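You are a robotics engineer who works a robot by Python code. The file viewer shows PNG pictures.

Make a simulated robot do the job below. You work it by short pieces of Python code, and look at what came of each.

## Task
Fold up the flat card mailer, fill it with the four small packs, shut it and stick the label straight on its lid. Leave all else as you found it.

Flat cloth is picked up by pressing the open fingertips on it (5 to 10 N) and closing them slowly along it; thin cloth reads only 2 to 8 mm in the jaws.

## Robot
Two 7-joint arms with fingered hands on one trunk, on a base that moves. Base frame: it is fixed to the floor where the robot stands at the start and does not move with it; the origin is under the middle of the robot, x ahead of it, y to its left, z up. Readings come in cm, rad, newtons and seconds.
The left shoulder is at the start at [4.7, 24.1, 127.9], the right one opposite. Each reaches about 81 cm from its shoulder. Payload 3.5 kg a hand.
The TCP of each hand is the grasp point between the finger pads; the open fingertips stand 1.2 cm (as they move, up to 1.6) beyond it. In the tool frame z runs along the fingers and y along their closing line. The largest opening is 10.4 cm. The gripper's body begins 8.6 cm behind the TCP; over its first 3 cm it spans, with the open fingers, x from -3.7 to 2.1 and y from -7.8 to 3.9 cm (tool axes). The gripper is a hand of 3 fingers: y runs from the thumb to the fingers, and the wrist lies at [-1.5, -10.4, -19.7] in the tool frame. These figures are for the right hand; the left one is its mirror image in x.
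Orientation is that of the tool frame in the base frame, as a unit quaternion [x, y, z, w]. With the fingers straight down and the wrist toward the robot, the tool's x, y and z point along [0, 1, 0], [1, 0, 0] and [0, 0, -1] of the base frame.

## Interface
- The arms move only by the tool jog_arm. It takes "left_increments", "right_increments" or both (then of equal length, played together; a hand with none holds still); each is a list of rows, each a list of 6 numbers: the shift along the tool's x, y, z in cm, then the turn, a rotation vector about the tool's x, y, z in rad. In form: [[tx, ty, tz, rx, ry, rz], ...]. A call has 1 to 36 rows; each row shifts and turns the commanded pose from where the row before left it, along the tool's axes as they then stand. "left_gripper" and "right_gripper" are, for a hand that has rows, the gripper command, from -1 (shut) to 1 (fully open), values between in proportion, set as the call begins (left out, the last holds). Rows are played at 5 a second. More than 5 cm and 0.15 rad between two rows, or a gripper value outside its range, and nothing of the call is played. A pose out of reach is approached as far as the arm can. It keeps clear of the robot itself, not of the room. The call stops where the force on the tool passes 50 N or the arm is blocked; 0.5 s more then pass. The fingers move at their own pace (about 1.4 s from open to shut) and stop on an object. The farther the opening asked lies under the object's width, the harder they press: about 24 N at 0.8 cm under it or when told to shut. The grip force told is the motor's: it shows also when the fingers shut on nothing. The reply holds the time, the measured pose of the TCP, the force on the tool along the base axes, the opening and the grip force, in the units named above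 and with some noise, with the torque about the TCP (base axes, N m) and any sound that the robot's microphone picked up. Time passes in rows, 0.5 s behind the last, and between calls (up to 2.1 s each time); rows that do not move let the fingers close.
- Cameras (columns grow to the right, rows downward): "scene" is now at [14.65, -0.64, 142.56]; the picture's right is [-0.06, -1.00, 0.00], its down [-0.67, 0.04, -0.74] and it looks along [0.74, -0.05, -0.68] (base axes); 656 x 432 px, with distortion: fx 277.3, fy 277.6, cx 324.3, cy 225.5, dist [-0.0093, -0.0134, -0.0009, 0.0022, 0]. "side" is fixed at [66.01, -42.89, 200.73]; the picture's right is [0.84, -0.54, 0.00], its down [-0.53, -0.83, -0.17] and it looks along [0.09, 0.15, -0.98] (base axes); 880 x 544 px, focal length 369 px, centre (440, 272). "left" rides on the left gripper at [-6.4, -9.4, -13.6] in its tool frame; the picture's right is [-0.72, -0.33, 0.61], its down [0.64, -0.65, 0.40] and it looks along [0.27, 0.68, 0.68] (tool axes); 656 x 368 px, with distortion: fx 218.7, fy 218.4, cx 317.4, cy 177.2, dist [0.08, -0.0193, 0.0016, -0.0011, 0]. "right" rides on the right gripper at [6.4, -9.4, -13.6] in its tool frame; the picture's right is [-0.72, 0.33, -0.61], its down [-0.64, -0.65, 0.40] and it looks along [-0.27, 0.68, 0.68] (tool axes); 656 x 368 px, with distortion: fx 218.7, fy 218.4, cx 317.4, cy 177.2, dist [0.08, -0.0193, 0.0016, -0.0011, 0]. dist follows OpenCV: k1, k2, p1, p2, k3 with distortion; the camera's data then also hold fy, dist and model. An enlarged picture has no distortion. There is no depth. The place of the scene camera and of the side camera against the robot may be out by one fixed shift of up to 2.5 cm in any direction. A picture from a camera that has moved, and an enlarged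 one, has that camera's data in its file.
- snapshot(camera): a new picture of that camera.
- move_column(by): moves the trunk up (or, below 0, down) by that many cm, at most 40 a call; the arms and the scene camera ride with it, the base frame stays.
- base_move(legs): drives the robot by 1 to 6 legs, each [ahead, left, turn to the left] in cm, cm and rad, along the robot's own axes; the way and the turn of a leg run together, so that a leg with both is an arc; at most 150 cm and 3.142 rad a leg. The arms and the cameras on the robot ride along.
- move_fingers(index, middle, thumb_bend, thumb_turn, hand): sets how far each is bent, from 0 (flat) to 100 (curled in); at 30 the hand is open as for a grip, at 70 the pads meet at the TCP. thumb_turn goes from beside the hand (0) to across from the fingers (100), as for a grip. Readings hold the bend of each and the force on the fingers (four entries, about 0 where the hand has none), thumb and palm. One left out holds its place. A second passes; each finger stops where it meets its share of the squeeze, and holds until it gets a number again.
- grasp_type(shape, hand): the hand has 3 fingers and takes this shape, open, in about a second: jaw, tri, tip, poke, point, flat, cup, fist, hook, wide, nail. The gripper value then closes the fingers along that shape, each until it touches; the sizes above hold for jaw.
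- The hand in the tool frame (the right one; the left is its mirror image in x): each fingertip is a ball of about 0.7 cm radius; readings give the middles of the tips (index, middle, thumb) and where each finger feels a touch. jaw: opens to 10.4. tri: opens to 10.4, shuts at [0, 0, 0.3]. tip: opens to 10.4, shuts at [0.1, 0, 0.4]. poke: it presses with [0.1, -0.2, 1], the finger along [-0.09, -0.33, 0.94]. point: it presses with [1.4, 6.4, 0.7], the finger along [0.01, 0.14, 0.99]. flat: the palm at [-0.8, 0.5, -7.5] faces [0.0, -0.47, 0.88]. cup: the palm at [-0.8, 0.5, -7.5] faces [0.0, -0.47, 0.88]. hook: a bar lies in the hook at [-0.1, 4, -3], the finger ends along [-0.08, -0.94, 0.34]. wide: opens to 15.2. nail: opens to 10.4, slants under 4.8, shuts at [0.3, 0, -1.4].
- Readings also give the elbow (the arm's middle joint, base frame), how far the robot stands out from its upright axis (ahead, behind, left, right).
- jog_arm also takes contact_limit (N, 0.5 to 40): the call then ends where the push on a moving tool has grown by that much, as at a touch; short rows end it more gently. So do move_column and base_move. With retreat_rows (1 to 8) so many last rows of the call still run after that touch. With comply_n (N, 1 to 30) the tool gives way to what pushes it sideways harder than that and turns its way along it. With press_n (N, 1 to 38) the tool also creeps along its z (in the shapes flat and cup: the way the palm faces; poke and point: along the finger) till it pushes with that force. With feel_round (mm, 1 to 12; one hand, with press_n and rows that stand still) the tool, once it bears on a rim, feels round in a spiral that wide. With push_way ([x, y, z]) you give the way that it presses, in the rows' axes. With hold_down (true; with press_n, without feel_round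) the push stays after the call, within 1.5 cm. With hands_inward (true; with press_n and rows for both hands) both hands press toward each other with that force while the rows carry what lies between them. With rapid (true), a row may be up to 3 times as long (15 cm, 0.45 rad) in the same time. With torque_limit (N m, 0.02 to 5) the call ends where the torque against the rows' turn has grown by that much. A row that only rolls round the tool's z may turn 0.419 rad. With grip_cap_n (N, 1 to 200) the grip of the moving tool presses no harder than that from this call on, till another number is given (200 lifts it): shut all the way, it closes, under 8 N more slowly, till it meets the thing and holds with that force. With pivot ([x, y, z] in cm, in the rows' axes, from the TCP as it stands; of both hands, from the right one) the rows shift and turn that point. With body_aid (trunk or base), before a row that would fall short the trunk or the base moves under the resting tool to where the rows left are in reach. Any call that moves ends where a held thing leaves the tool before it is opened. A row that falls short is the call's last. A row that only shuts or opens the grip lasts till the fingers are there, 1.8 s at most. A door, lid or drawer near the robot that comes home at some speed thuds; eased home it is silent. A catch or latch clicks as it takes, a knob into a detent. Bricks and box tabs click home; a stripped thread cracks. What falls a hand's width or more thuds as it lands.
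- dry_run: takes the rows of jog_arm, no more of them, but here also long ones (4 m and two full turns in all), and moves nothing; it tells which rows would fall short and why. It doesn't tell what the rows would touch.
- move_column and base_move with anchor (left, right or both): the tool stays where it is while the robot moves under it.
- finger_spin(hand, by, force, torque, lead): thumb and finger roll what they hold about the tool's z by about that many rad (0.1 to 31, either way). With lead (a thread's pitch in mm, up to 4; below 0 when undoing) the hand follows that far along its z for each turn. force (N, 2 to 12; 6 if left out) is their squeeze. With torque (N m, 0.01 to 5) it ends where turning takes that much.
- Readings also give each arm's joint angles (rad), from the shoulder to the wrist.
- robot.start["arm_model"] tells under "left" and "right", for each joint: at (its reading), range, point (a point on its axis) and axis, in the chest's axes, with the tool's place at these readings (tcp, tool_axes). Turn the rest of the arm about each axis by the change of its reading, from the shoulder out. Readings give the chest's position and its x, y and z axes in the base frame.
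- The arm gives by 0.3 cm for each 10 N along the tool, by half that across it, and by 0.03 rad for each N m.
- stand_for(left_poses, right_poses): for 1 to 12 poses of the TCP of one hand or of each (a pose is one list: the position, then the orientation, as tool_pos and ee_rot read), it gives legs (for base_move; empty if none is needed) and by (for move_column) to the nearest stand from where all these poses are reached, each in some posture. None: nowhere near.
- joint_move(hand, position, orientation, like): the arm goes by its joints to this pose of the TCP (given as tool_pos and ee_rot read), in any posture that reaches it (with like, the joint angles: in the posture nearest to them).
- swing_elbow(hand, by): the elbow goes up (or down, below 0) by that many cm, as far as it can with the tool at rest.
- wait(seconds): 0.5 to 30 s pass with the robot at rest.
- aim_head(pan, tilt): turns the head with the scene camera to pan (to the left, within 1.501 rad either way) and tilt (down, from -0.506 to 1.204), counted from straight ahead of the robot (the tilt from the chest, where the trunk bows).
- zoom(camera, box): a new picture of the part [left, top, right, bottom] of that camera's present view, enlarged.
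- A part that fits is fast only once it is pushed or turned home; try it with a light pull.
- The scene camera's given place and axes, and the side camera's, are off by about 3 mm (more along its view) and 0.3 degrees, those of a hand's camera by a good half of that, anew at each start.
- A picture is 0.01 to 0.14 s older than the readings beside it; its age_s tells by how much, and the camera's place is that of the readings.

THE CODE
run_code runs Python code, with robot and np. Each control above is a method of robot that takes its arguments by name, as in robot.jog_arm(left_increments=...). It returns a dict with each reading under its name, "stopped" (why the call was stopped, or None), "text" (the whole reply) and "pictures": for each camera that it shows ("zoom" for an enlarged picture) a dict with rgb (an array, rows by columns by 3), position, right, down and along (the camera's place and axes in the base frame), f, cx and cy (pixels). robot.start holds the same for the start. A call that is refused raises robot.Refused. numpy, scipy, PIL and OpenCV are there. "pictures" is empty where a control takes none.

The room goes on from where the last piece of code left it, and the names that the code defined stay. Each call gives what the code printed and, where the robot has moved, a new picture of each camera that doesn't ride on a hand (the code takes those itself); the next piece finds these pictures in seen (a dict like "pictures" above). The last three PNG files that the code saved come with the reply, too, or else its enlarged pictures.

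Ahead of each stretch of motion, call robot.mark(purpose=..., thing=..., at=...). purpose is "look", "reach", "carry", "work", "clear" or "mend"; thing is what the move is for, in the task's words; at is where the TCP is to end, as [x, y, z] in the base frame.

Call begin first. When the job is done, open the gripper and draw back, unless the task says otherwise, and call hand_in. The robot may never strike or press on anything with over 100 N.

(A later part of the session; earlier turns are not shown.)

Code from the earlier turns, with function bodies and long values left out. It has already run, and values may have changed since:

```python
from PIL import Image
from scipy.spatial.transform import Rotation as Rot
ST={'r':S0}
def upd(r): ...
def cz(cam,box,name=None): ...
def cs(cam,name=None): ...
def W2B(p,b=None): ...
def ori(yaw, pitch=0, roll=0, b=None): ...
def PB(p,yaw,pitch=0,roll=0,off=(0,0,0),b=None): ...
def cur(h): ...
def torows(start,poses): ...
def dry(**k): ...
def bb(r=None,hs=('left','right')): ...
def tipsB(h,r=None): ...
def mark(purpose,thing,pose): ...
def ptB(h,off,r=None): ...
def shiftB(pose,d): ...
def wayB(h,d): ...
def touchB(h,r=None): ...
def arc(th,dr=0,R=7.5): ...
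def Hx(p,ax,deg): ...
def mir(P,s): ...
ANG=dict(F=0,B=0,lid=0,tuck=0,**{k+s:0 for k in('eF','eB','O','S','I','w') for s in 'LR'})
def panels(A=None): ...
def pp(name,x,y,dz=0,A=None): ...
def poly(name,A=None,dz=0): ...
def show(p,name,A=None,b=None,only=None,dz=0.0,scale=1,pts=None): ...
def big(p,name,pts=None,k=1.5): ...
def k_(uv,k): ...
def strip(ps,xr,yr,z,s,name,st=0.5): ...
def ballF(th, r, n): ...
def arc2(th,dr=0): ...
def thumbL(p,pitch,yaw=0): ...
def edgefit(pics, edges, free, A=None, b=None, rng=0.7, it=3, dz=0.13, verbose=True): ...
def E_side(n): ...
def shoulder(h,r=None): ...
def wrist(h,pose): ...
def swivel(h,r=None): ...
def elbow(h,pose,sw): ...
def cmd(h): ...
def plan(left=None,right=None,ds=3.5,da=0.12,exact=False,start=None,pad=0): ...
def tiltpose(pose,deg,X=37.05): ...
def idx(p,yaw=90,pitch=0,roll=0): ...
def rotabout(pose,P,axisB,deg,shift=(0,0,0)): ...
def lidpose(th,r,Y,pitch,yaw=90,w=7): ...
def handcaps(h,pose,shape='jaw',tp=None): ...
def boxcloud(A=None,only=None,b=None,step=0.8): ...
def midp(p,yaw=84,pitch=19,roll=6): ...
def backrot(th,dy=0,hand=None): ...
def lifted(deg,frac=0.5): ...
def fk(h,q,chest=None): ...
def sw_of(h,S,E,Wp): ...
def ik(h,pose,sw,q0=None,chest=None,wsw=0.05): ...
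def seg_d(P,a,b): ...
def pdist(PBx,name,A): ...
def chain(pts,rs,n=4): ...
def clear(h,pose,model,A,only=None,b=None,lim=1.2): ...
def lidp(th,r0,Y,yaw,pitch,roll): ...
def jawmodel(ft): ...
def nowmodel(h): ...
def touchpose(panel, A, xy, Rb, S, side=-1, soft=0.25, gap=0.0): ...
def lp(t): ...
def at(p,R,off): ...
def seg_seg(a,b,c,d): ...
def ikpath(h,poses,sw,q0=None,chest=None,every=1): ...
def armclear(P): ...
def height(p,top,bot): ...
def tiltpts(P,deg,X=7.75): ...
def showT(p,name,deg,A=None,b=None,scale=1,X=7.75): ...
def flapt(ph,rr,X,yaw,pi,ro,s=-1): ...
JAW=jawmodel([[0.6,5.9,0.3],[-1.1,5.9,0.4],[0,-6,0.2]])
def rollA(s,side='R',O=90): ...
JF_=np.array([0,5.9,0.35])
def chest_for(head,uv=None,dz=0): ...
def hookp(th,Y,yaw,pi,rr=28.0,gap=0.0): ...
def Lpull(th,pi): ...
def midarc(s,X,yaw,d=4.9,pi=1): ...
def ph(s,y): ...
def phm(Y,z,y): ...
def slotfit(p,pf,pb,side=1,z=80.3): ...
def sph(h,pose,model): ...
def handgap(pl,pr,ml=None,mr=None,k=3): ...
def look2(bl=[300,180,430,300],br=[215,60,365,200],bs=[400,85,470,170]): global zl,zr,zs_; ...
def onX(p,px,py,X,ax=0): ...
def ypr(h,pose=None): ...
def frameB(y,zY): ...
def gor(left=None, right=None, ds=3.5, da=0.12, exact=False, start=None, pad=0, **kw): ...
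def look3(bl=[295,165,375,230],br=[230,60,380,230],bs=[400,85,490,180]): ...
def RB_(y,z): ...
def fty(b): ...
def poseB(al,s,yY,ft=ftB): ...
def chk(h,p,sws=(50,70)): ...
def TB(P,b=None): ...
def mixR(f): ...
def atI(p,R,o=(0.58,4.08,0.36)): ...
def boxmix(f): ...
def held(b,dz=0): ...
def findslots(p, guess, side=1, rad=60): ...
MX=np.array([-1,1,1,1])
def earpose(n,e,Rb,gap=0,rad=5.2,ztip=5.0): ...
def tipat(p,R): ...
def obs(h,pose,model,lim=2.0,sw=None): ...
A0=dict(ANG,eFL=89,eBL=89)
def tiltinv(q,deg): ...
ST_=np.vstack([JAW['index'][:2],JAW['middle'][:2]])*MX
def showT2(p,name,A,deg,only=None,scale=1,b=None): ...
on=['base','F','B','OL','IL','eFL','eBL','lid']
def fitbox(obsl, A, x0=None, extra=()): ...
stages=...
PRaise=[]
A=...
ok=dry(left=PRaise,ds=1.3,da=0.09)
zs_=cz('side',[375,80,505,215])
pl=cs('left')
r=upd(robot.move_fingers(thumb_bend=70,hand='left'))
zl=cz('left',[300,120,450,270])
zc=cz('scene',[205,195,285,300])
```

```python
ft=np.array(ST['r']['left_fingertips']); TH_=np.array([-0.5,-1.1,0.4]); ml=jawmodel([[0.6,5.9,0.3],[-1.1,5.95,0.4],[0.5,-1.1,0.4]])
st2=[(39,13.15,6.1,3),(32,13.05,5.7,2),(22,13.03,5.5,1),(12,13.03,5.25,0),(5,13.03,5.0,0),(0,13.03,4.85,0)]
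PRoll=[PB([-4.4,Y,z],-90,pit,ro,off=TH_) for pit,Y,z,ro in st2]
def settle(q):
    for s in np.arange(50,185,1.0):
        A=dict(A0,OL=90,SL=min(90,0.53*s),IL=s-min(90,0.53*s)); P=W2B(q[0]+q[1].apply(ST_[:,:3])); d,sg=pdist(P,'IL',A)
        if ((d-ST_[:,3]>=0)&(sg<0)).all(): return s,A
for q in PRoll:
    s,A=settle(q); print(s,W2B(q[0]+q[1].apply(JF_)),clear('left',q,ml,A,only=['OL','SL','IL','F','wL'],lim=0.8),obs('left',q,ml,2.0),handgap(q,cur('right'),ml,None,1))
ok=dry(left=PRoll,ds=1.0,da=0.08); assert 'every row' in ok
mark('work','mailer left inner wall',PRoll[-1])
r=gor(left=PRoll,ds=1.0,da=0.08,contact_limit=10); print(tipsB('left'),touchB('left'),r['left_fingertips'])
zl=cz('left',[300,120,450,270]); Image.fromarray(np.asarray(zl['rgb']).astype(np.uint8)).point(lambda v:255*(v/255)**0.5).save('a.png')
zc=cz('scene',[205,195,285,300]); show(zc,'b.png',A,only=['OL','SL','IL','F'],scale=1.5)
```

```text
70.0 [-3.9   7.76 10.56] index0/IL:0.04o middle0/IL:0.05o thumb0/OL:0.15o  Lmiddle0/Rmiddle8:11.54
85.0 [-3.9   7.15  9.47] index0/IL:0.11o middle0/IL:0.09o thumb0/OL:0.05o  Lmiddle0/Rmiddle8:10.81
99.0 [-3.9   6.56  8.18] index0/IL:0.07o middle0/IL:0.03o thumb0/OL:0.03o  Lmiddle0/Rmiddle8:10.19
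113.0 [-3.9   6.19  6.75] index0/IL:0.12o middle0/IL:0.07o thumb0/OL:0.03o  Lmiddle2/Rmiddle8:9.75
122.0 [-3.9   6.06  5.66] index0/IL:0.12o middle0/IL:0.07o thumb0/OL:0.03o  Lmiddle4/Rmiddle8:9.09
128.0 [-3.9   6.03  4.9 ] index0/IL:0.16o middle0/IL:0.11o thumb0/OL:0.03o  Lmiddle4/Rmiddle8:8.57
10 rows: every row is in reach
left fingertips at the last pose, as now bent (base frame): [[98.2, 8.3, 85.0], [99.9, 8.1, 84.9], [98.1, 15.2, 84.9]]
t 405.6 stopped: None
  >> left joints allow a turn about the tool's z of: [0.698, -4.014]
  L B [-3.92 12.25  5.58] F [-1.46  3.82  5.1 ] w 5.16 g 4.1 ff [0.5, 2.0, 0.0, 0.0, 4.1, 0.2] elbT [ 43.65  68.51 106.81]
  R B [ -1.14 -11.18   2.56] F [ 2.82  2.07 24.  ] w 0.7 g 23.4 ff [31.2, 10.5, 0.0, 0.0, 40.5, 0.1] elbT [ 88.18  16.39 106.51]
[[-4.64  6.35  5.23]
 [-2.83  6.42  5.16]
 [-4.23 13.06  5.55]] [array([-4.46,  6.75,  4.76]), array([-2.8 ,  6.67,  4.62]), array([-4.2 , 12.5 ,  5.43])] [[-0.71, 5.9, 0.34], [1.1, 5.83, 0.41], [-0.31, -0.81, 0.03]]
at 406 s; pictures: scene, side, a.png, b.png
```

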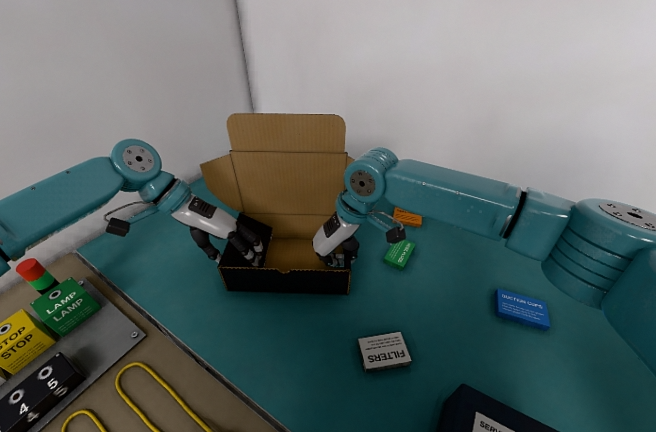

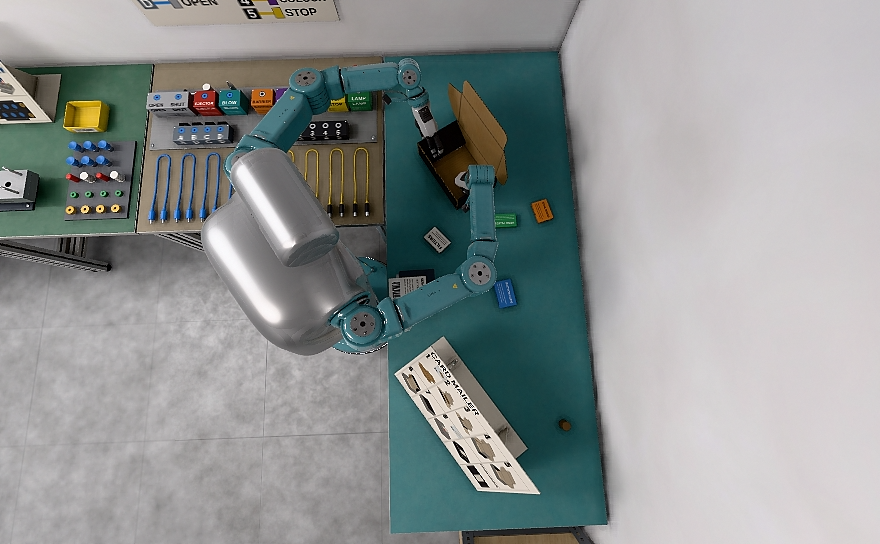

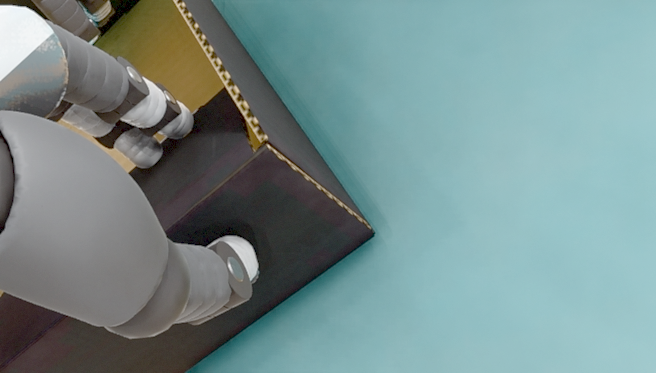

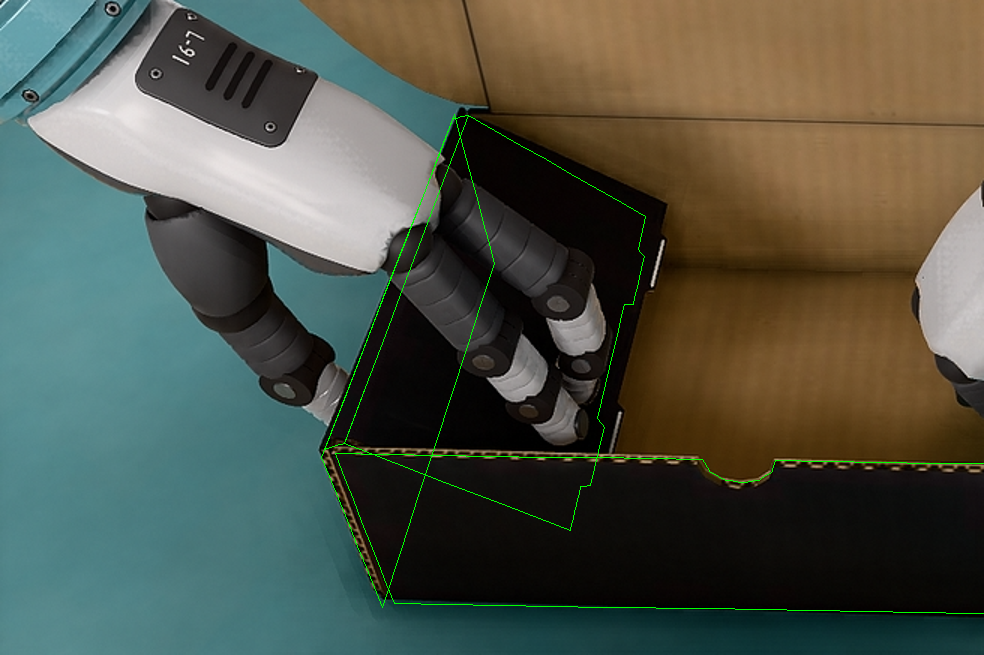

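```python
r=ST['r']
print(r['text'][:3000])
z1=robot.zoom(camera='side',box=[375,80,505,215])
z2=robot.zoom(camera='scene',box=[140,130,380,320])
```

```text
time_s: 405.6
left_tool_pos: [98.72, 14.39, 85.58]
left_ee_rot: [1.0, 0.005, 0.001, -0.001]
left_wrist_force: [-1.5, 3.8, 5.1]
left_torque: [-0.12, -0.01, 0.02]
left_gripper_width: 5.16
left_grasp_force: 4.1
left_shape: fingers
left_bend: [30.0, 30.0, 68.0, 100.0]
left_finger forces: [0.5, 2.0, 0.0, 0.0, 4.1, 0.2]
left_fingertips: [[-0.71, 5.9, 0.34], [1.1, 5.83, 0.41], [-0.31, -0.81, 0.03]]
left_touch: [[-0.53, 5.5, 0.81], [1.13, 5.58, 0.95], [-0.28, -0.25, 0.15]]
left_joint angles: [1.504, 0.59, -1.356, 1.134, 1.948, -1.285, -1.225]
left_elbow: [73.82, 33.91, 106.81]
right_tool_pos: [101.77, -9.0, 82.56]
right_ee_rot: [-0.094, 0.974, -0.173, 0.113]
right_wrist_force: [2.8, 2.1, 24.0]
right_torque: [1.24, 0.17, 0.12]
right_gripper_width: 0.7
right_grasp_force: 23.4
right_shape: jaw
right_bend: [71.0, 71.0, 66.0, 100.0]
right_finger forces: [31.2, 10.5, 0.0, 0.0, 40.5, 0.1]
right_fingertips: [[0.47, 0.55, 0.1], [-1.0, 0.56, 0.11], [0.22, -1.28, 0.33]]
right_touch: [[0.59, 0.28, 0.41], [-0.64, 0.28, 0.73], [0.08, -1.95, -2.9]]
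right_joint angles: [1.529, 0.297, -1.466, 1.23, 1.414, -1.206, -0.822]
right_elbow: [82.98, -34.03, 106.51]
left joints allow a turn about the tool's z of: [0.698, -4.014]
trunk travel left (down, up): [-22.8, 52.6]
robot x, y, heading: [42.37, -7.67, 0.085]
stands out: [64.9, 24.0, 45.5, 37.0]
chest position: [49.24, -6.91, 113.35]
chest axes: [[0.9777, 0.0873, -0.191], [-0.089, 0.996, -0.0004], [0.1902, 0.0173, 0.9816]]
head pan, tilt: [-0.063, 0.742]
at 406 s; pictures: 997_zoom.png, 998_zoom.png
```

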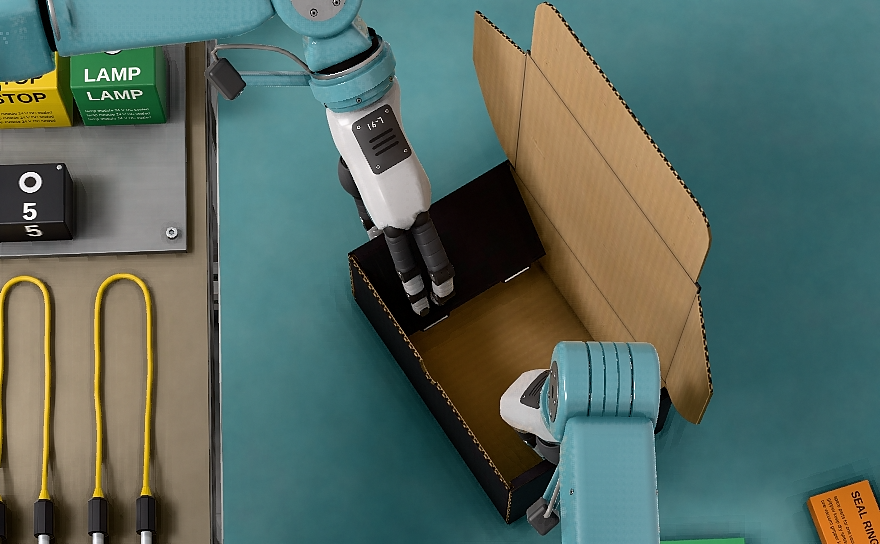

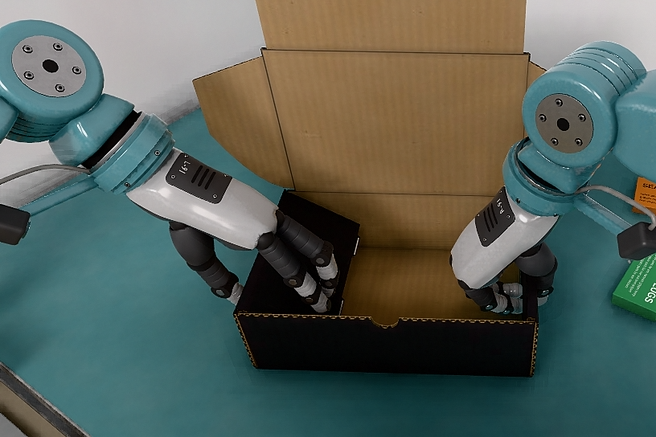

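```python
print(ANG); print(A0)
bb(); print(tipsB('left')); print(tipsB('right'))
```

```text
{'F': 90, 'B': 90, 'lid': 0, 'tuck': 0, 'eFL': 0, 'eFR': 90, 'eBL': 0, 'eBR': 90, 'OL': 0, 'OR': 90, 'SL': 0, 'SR': 90, 'IL': 0, 'IR': 90, 'wL': 0, 'wR': 22}
{'F': 90, 'B': 90, 'lid': 0, 'tuck': 0, 'eFL': 89, 'eFR': 90, 'eBL': 89, 'eBR': 90, 'OL': 0, 'OR': 90, 'SL': 0, 'SR': 90, 'IL': 0, 'IR': 90, 'wL': 0, 'wR': 22}
t 405.6 stopped: None
  >> left joints allow a turn about the tool's z of: [0.698, -4.014]
  L B [-3.92 12.25  5.58] F [-1.46  3.82  5.1 ] w 5.16 g 4.1 ff [0.5, 2.0, 0.0, 0.0, 4.1, 0.2] elbT [ 43.65  68.51 106.81]
  R B [ -1.14 -11.18   2.56] F [ 2.82  2.07 24.  ] w 0.7 g 23.4 ff [31.2, 10.5, 0.0, 0.0, 40.5, 0.1] elbT [ 88.18  16.39 106.51]
[[-4.64  6.35  5.23]
 [-2.83  6.42  5.16]
 [-4.23 13.06  5.55]]
[[ -1.64 -10.8    2.18]
 [ -0.23 -10.48   2.45]
 [ -1.1  -12.51   2.68]]
at 406 s; pictures: none, as the robot has not moved
```

```python
pl=robot.snapshot(camera='left')['pictures']['left']; pr=robot.snapshot(camera='right')['pictures']['right']
A1=dict(A0); A1.update(OL=90,SL=70,IL=52)
show(pl,'l.png',A1,scale=1.6); show(pr,'r.png',A1,scale=1.6)
```

```text
at 406 s; pictures: l.png, r.png
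```

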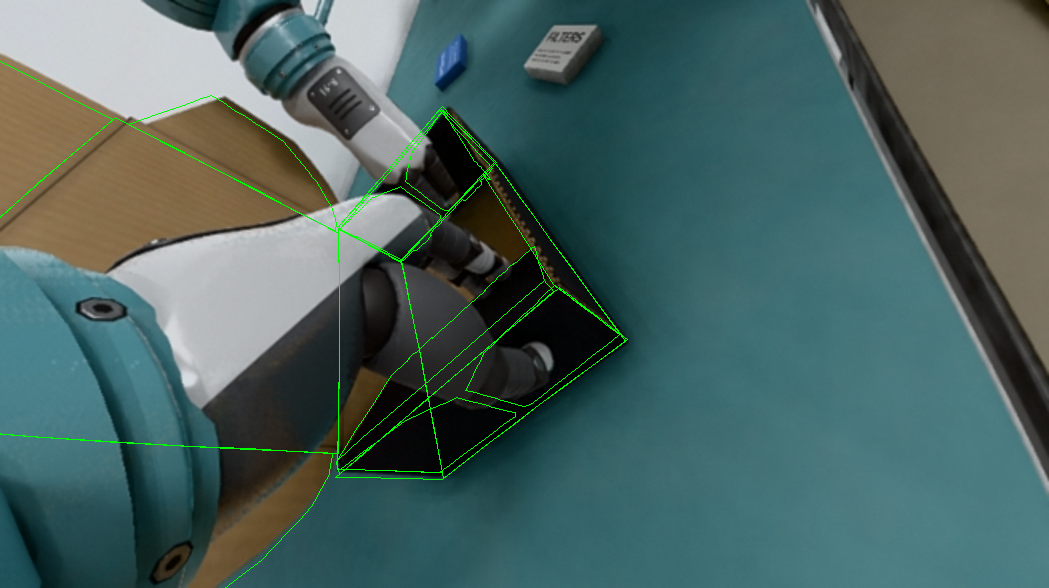

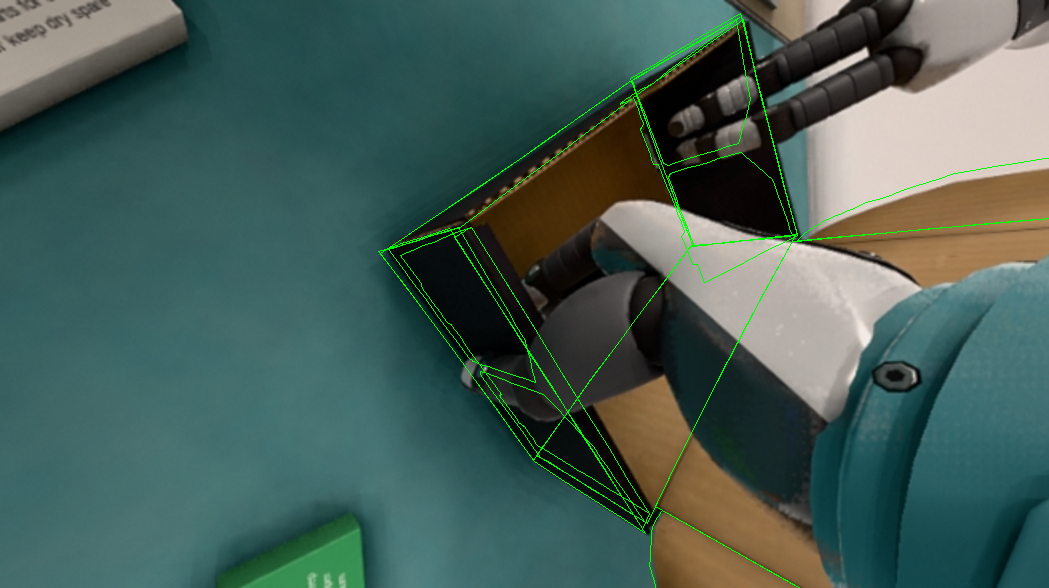

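```python
p0=cmd('left'); print(W2B(p0[0]))
tg=PB((-3.7,11.95,3.3),-90)
mark('work','mailer left inner wall',tg)
def lerp(a,b,t): return (a[0]+t*(b[0]-a[0]),a[1]*Rot.from_rotvec(t*(a[1].inv()*b[1]).as_rotvec()))
wps=[lerp(p0,tg,t) for t in (0.0,0.05,0.3,0.6,0.85,1.0,1.0,1.0)]
r=gor(left=wps,exact=True,left_gripper=-1,grip_cap_n=16)
print(tipsB('left'))
pr=robot.snapshot(camera='right')['pictures']['right']
z1=robot.zoom(camera='side',box=[375,80,505,215])
z2=robot.zoom(camera='right',box=[330,0,560,200])
```

```text
[-3.91 11.93  5.3 ]
t 407.8 stopped: None
  >> left joints allow a turn about the tool's z of: [0.524, -3.84]
  L B [-3.63 11.94  3.38] F [ 0.3 -0.   2.8] w 6.27 g 5.7 ff [1.9, 0.0, 0.1, 0.0, 0.8, 0.0] elbT [ 44.17  68.06 105.62]
  R B [ -1.14 -11.18   2.55] F [ 1.33  2.48 23.8 ] w 0.7 g 23.9 ff [31.1, 10.5, 0.0, 0.0, 40.6, 0.0] elbT [ 88.18  16.39 106.51]
[[-4.25  6.95  2.81]
 [-2.57  6.36  2.97]
 [-3.86 13.12  3.07]]
at 408 s; pictures: scene, side, 1005_zoom.png, 1006_zoom.png
```

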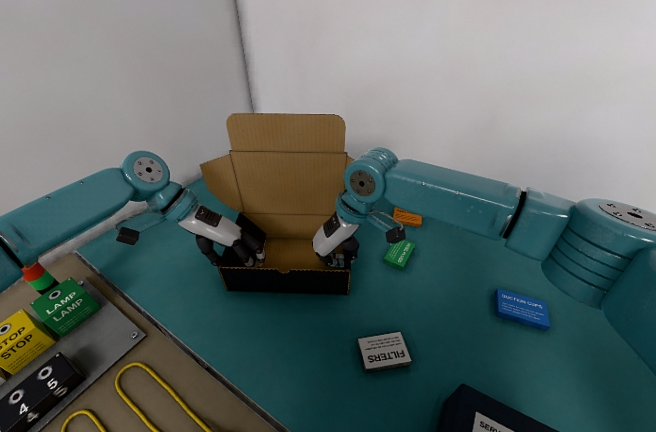

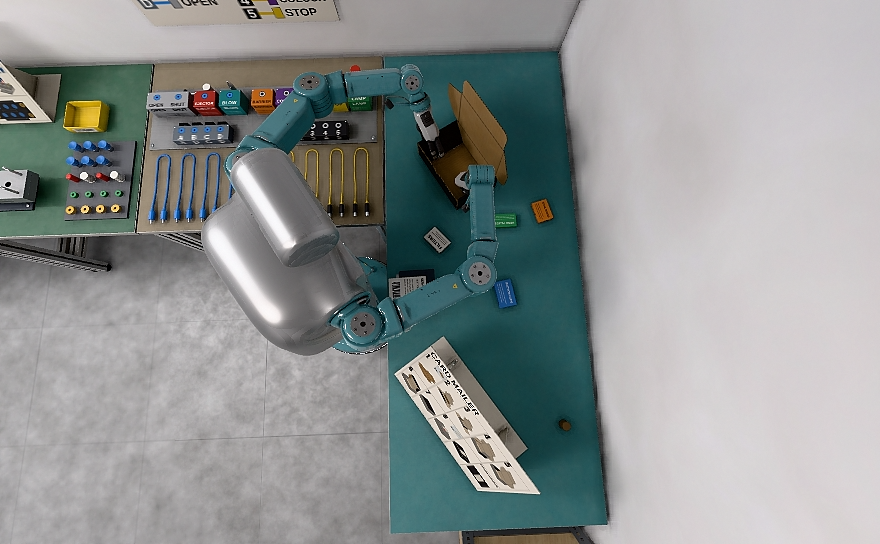

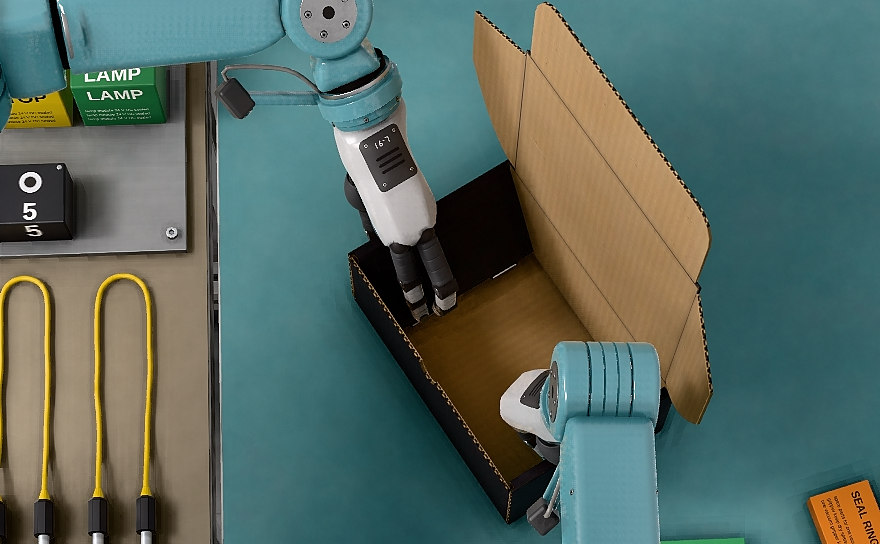

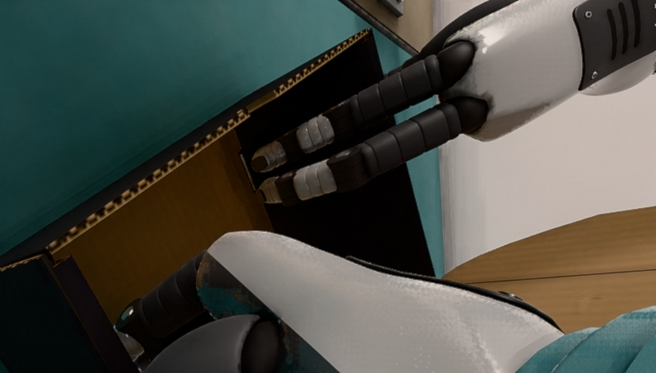

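```python
r=upd(robot.jog_arm(left_increments=[[0]*6]*6)); bb(r)
print(tipsB('left'), r['left_bend'])
z1=robot.zoom(camera='side',box=[375,80,505,215])
z2=robot.zoom(camera='right',box=[330,0,560,200])
```

```text
t 409.0 stopped: None
  >> left joints allow a turn about the tool's z of: [0.524, -3.84]
  L B [-3.64 11.94  3.36] F [-0.3 -0.2  1.3] w 6.27 g 4.9 ff [1.8, 0.1, 0.0, 0.1, 0.9, 0.0] elbT [ 44.17  68.06 105.62]
  R B [ -1.14 -11.18   2.55] F [ 1.83  2.38 24.2 ] w 0.7 g 24.1 ff [31.1, 10.5, 0.0, 0.0, 40.5, 0.0] elbT [ 88.18  16.39 106.51]
[[-4.26  6.95  2.79]
 [-2.58  6.36  2.95]
 [-3.87 13.12  3.05]] [35.0, 32.0, 65.0, 100.0]
at 409 s; pictures: scene, side, 1009_zoom.png, 1010_zoom.png
```

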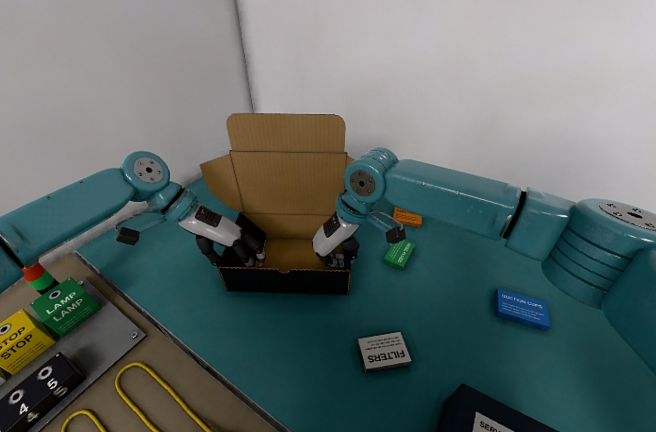

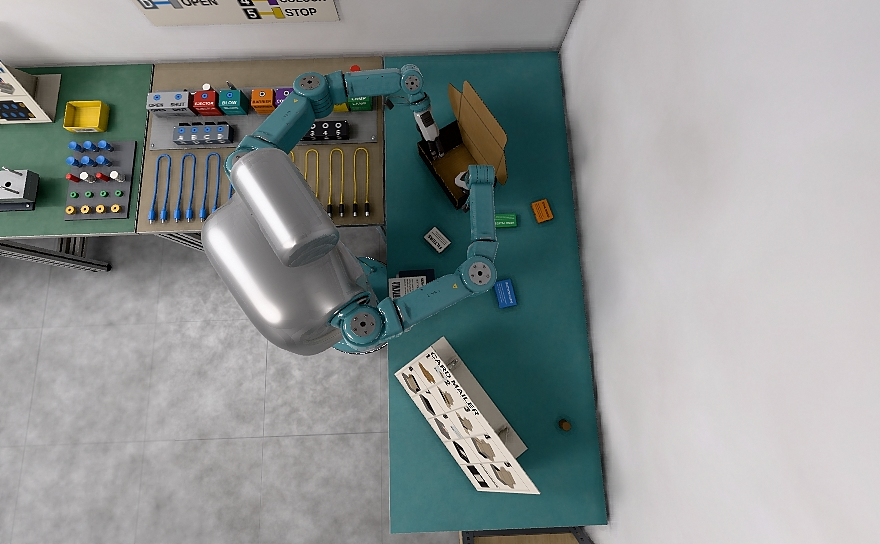

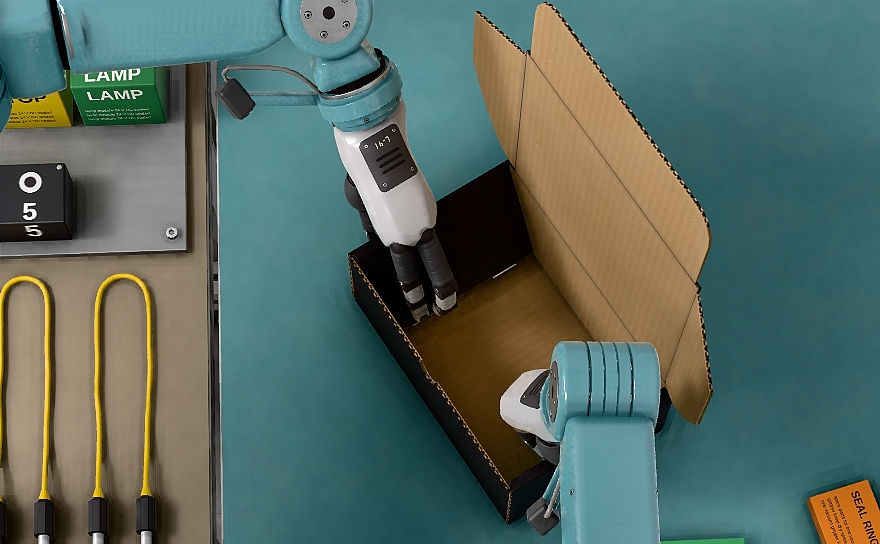

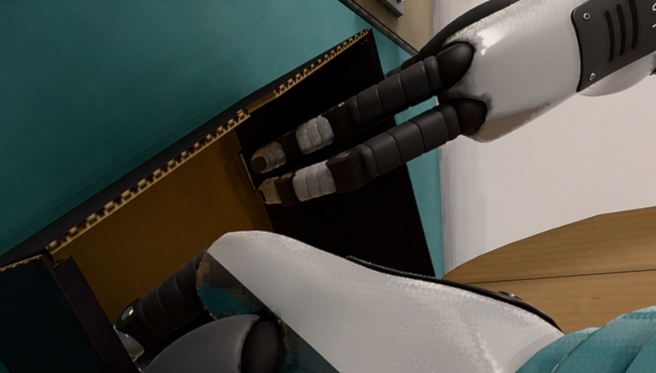

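```python
r=upd(robot.move_fingers(hand='left',index=72,middle=72,thumb_bend=68)); bb(r)
print(tipsB('left'), r['left_bend'])
z1=robot.zoom(camera='side',box=[375,80,505,215])
z2=robot.zoom(camera='right',box=[330,0,560,200])
```

```text
t 410.3 stopped: None
  L B [-3.7  11.85  3.3 ] F [-1.12 -1.49  0.7 ] w 5.07 g 1.2 ff [0.0, 2.2, 0.2, 0.0, 1.3, 0.0] elbT [ 44.47  67.87 105.57]
  R B [ -1.14 -11.19   2.55] F [ 1.74  3.18 24.5 ] w 0.7 g 24.3 ff [31.1, 10.7, 0.0, 0.1, 40.3, 0.1] elbT [ 88.18  16.39 106.51]
[[-4.48  6.48  2.89]
 [-2.23  8.15  2.8 ]
 [-3.66 13.08  3.11]] [33.0, 46.0, 66.0, 100.0]
at 410 s; pictures: scene, side, 1013_zoom.png, 1014_zoom.png
```

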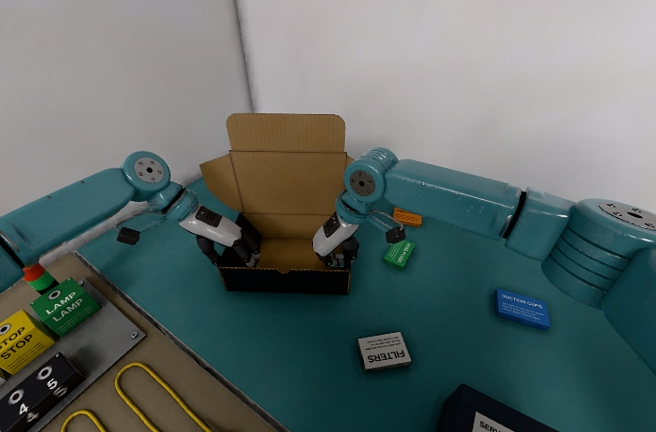

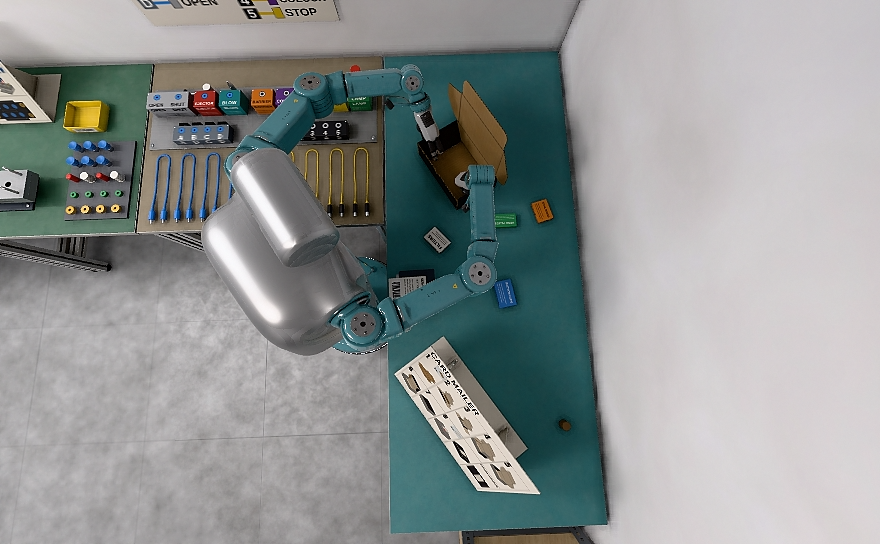

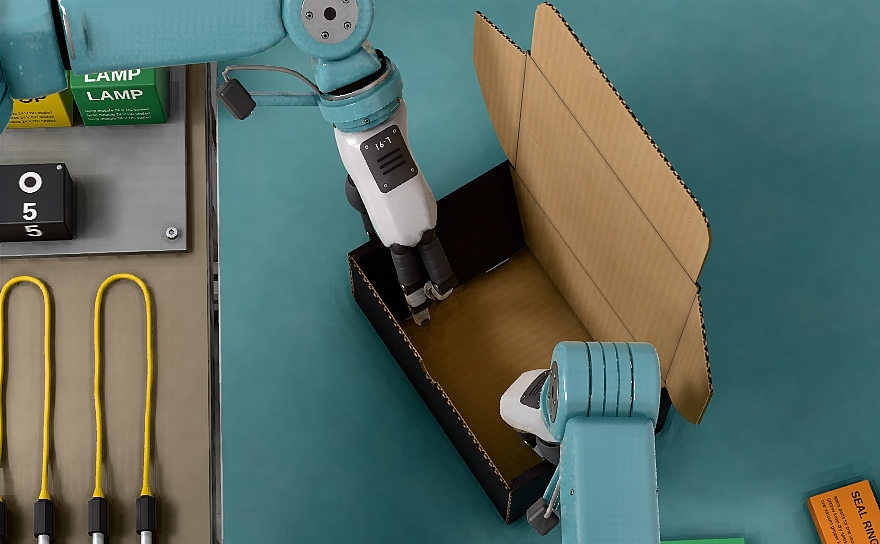

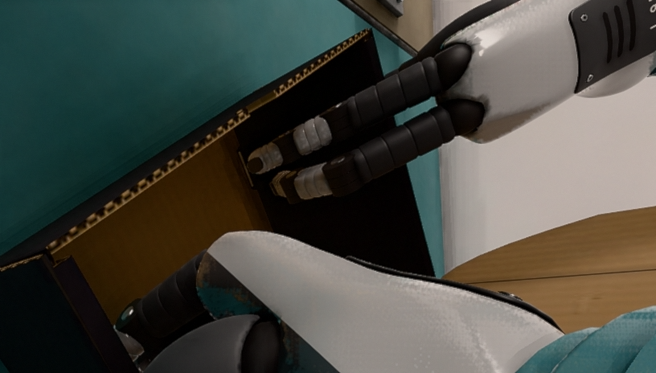

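```python
r=upd(robot.move_fingers(hand='left',index=72,middle=72)); bb(r)
print(tipsB('left'), r['left_bend'])
z1=robot.zoom(camera='side',box=[375,80,505,215])
z2=robot.zoom(camera='right',box=[330,0,560,200])
```

```text
t 411.6 stopped: None
  L B [-3.67 11.8   3.31] F [-0.43 -2.3   1.  ] w 2.5 g 3.9 ff [4.4, 0.0, 0.1, 0.1, 3.0, 0.1] elbT [ 44.47  67.87 105.57]
  R B [ -1.15 -11.18   2.55] F [ 1.64  3.28 23.6 ] w 0.7 g 24.3 ff [30.8, 10.6, 0.0, 0.0, 40.3, 0.0] elbT [ 88.18  16.39 106.51]
[[-4.51  9.23  2.49]
 [-2.71  9.03  2.96]
 [-3.46 12.98  2.97]] [52.0, 54.0, 66.0, 100.0]
at 412 s; pictures: scene, side, 1017_zoom.png, 1018_zoom.png
```

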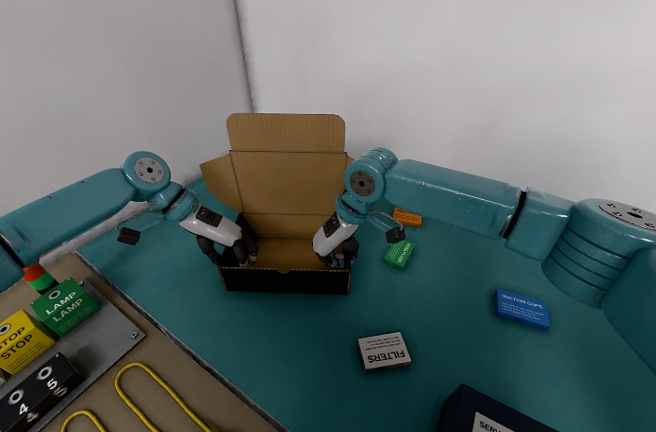

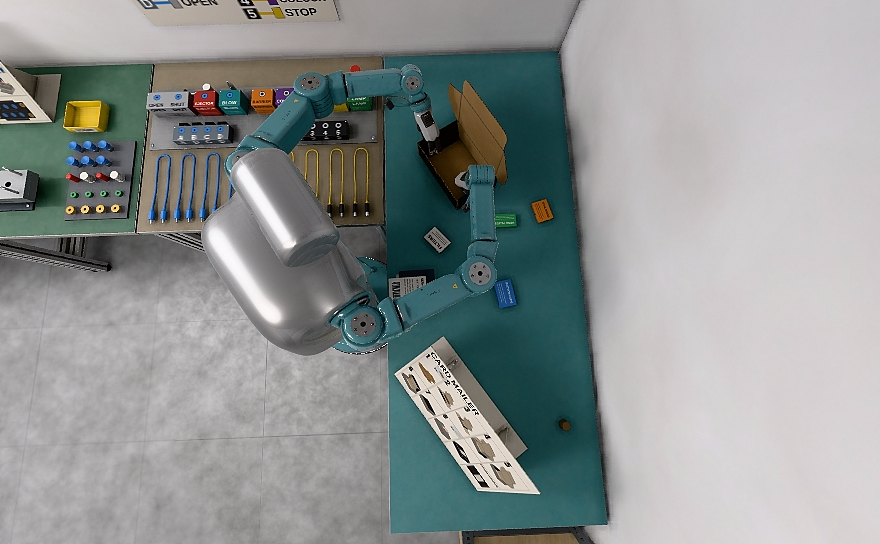

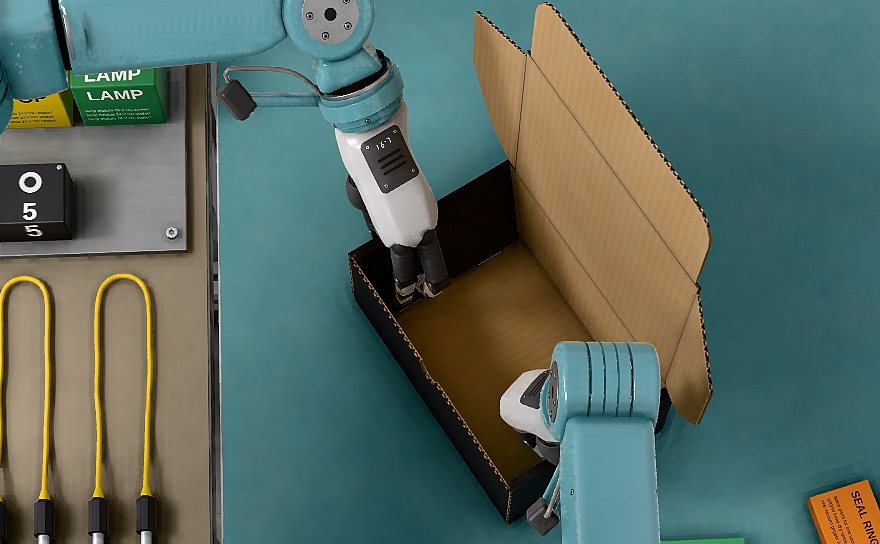

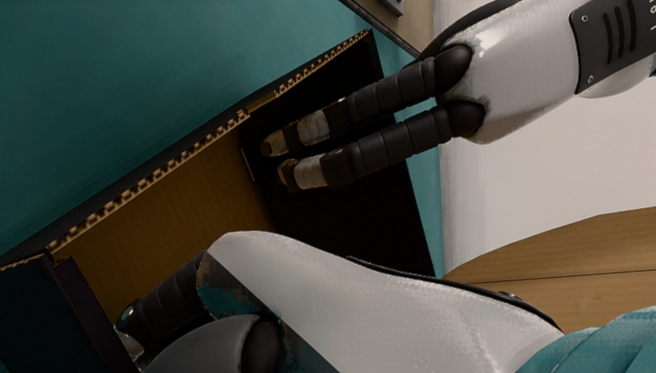

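```python
r=upd(robot.jog_arm(left_increments=[[0]*6]*9,left_gripper=-1,grip_cap_n=22)); bb(r)
print(tipsB('left'), r['left_bend'])
z1=robot.zoom(camera='side',box=[375,80,505,215])
z2=robot.zoom(camera='right',box=[330,0,560,200])
```

```text
t 413.5 stopped: None
  >> left joints allow a turn about the tool's z of: [0.524, -3.84]
  L B [-3.66 11.97  3.15] F [-1.69  0.72  0.1 ] w 1.0 g 22.0 ff [15.5, 0.1, 0.0, 0.0, 17.0, 0.0] elbT [ 44.39  68.06 105.57]
  R B [ -1.02 -11.22   2.55] F [ 1.51  0.78 24.8 ] w 0.69 g 24.0 ff [30.9, 8.6, 0.1, 0.1, 41.1, 0.1] elbT [ 88.18  16.39 106.51]
[[-3.92 10.99  2.61]
 [-2.61 10.63  3.05]
 [-3.26 12.78  3.05]] [66.0, 68.0, 67.0, 100.0]
at 414 s; pictures: scene, side, 1021_zoom.png, 1022_zoom.png
```

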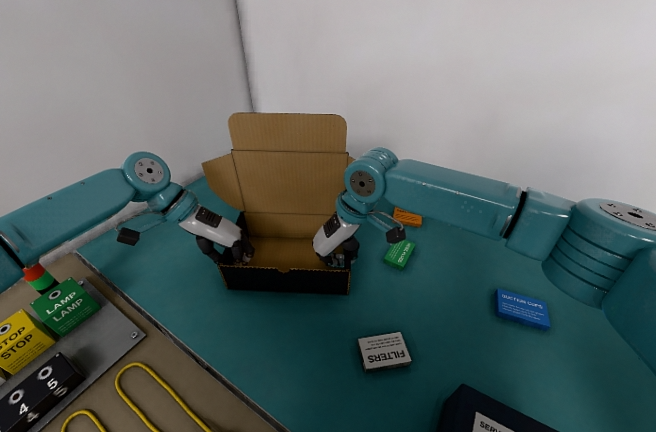

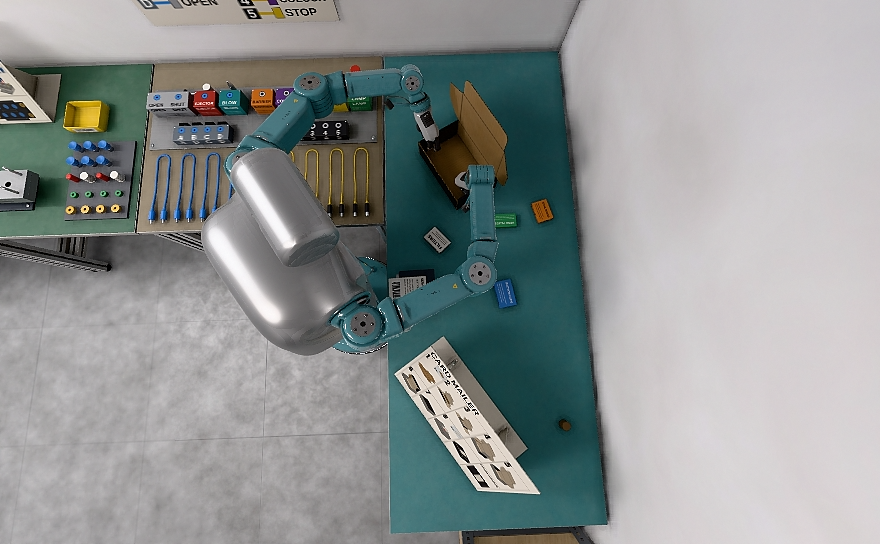

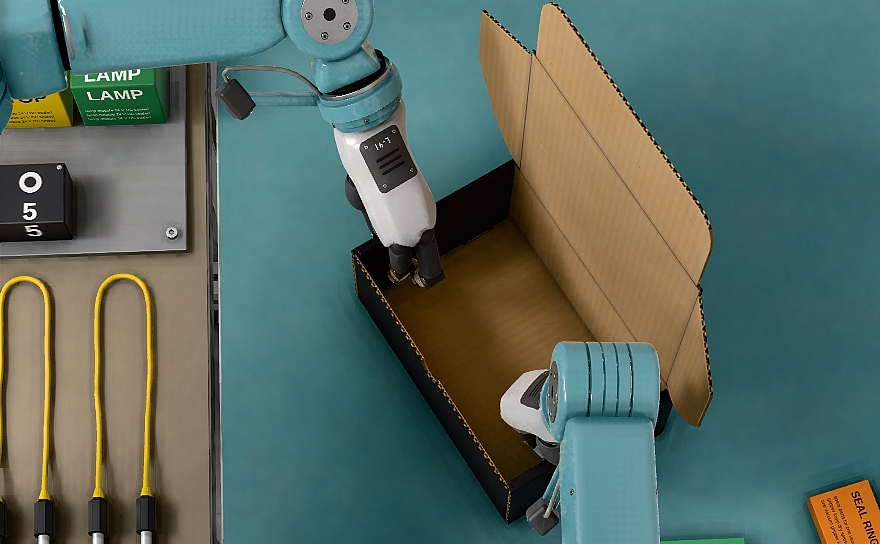

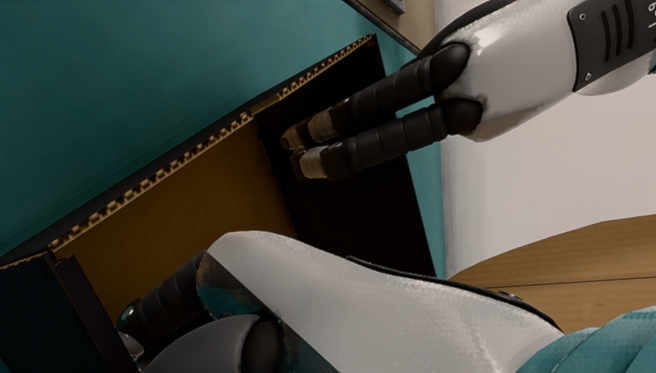

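```python
print(r['text'][-900:])
z2=robot.zoom(camera='side',box=[410,110,470,160])
z3=robot.zoom(camera='scene',box=[200,190,290,280])
z4=robot.zoom(camera='left',box=[200,150,420,320])
```

```text
0.974, -0.175, 0.113]
right_wrist_force: [1.5, 0.8, 24.8]
right_mean force: [0.68, 2.01, 24.3]
right_torque: [1.19, 0.1, 0.05]
right_gripper_width: 0.69
right_grasp_force: 24.0
right_shape: jaw
right_bend: [71.0, 71.0, 66.0, 100.0]
right_finger forces: [30.9, 8.6, 0.1, 0.1, 41.1, 0.1]
right_fingertips: [[0.48, 0.69, 0.18], [-1.0, 0.56, 0.11], [0.22, -1.28, 0.33]]
right_touch: [[0.55, 0.33, 0.39], [-0.69, 0.26, 0.8], [0.1, -1.94, -2.9]]
right_joint angles: [1.531, 0.298, -1.466, 1.234, 1.412, -1.208, -0.817]
right_elbow: [82.98, -34.03, 106.51]
left joints allow a turn about the tool's z of: [0.524, -3.84]
trunk travel left (down, up): [-22.8, 52.6]
robot x, y, heading: [42.37, -7.67, 0.085]
stands out: [65.2, 24.0, 44.7, 37.0]
chest position: [49.27, -6.91, 113.34]
chest axes: [[0.9777, 0.0873, -0.1913], [-0.089, 0.996, -0.0003], [0.1905, 0.0173, 0.9815]]
head pan, tilt: [-0.063, 0.742]
at 414 s; pictures: 1024_zoom.png, 1025_zoom.png, 1026_zoom.png
```

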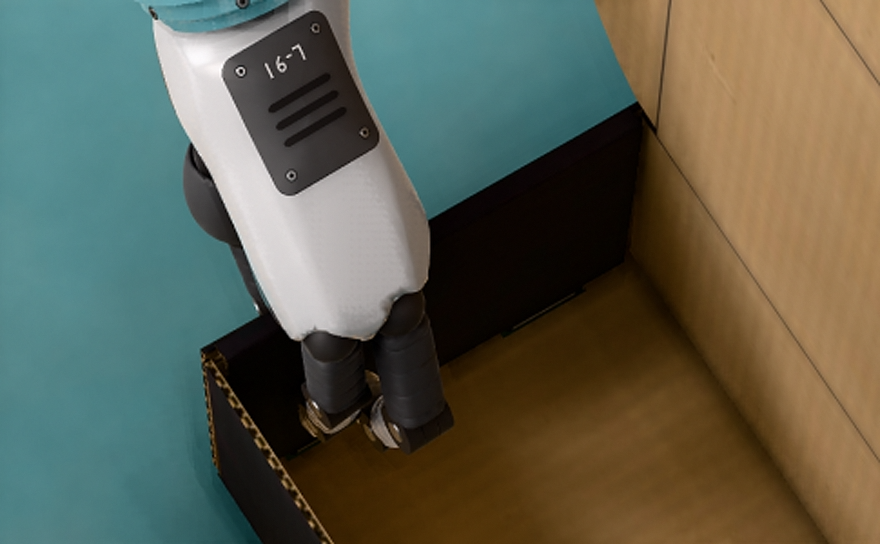

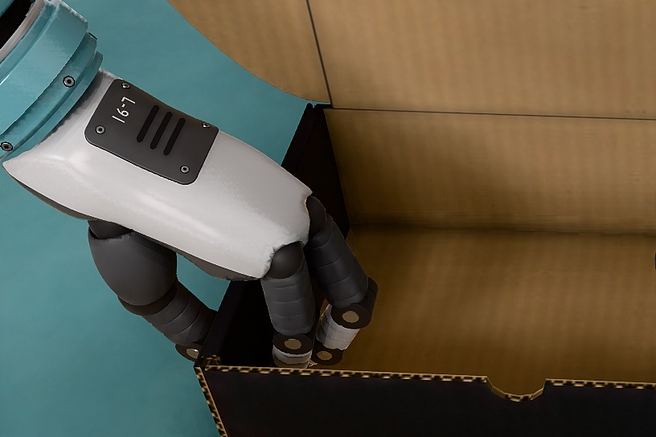

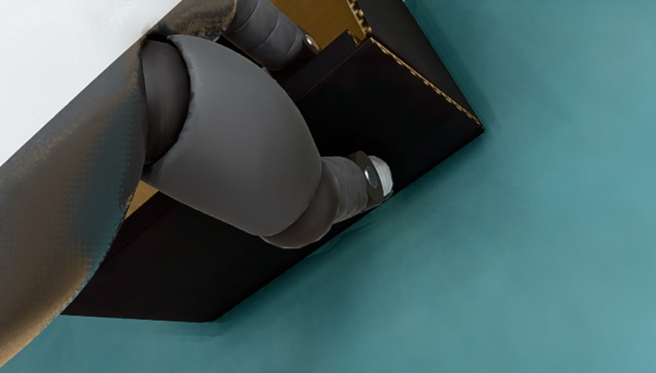

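```python
A0.update(OL=90,SL=90,IL=90,eFL=90,eBL=90); ANG.update(A0)
pz=cz('side',[375,80,505,215]); show(pz,'a.png',A0,scale=1.5)
ps=cz('scene',[140,100,380,320]); show(ps,'b.png',A0,scale=1.5)
```

```text
at 414 s; pictures: a.png, b.png
```

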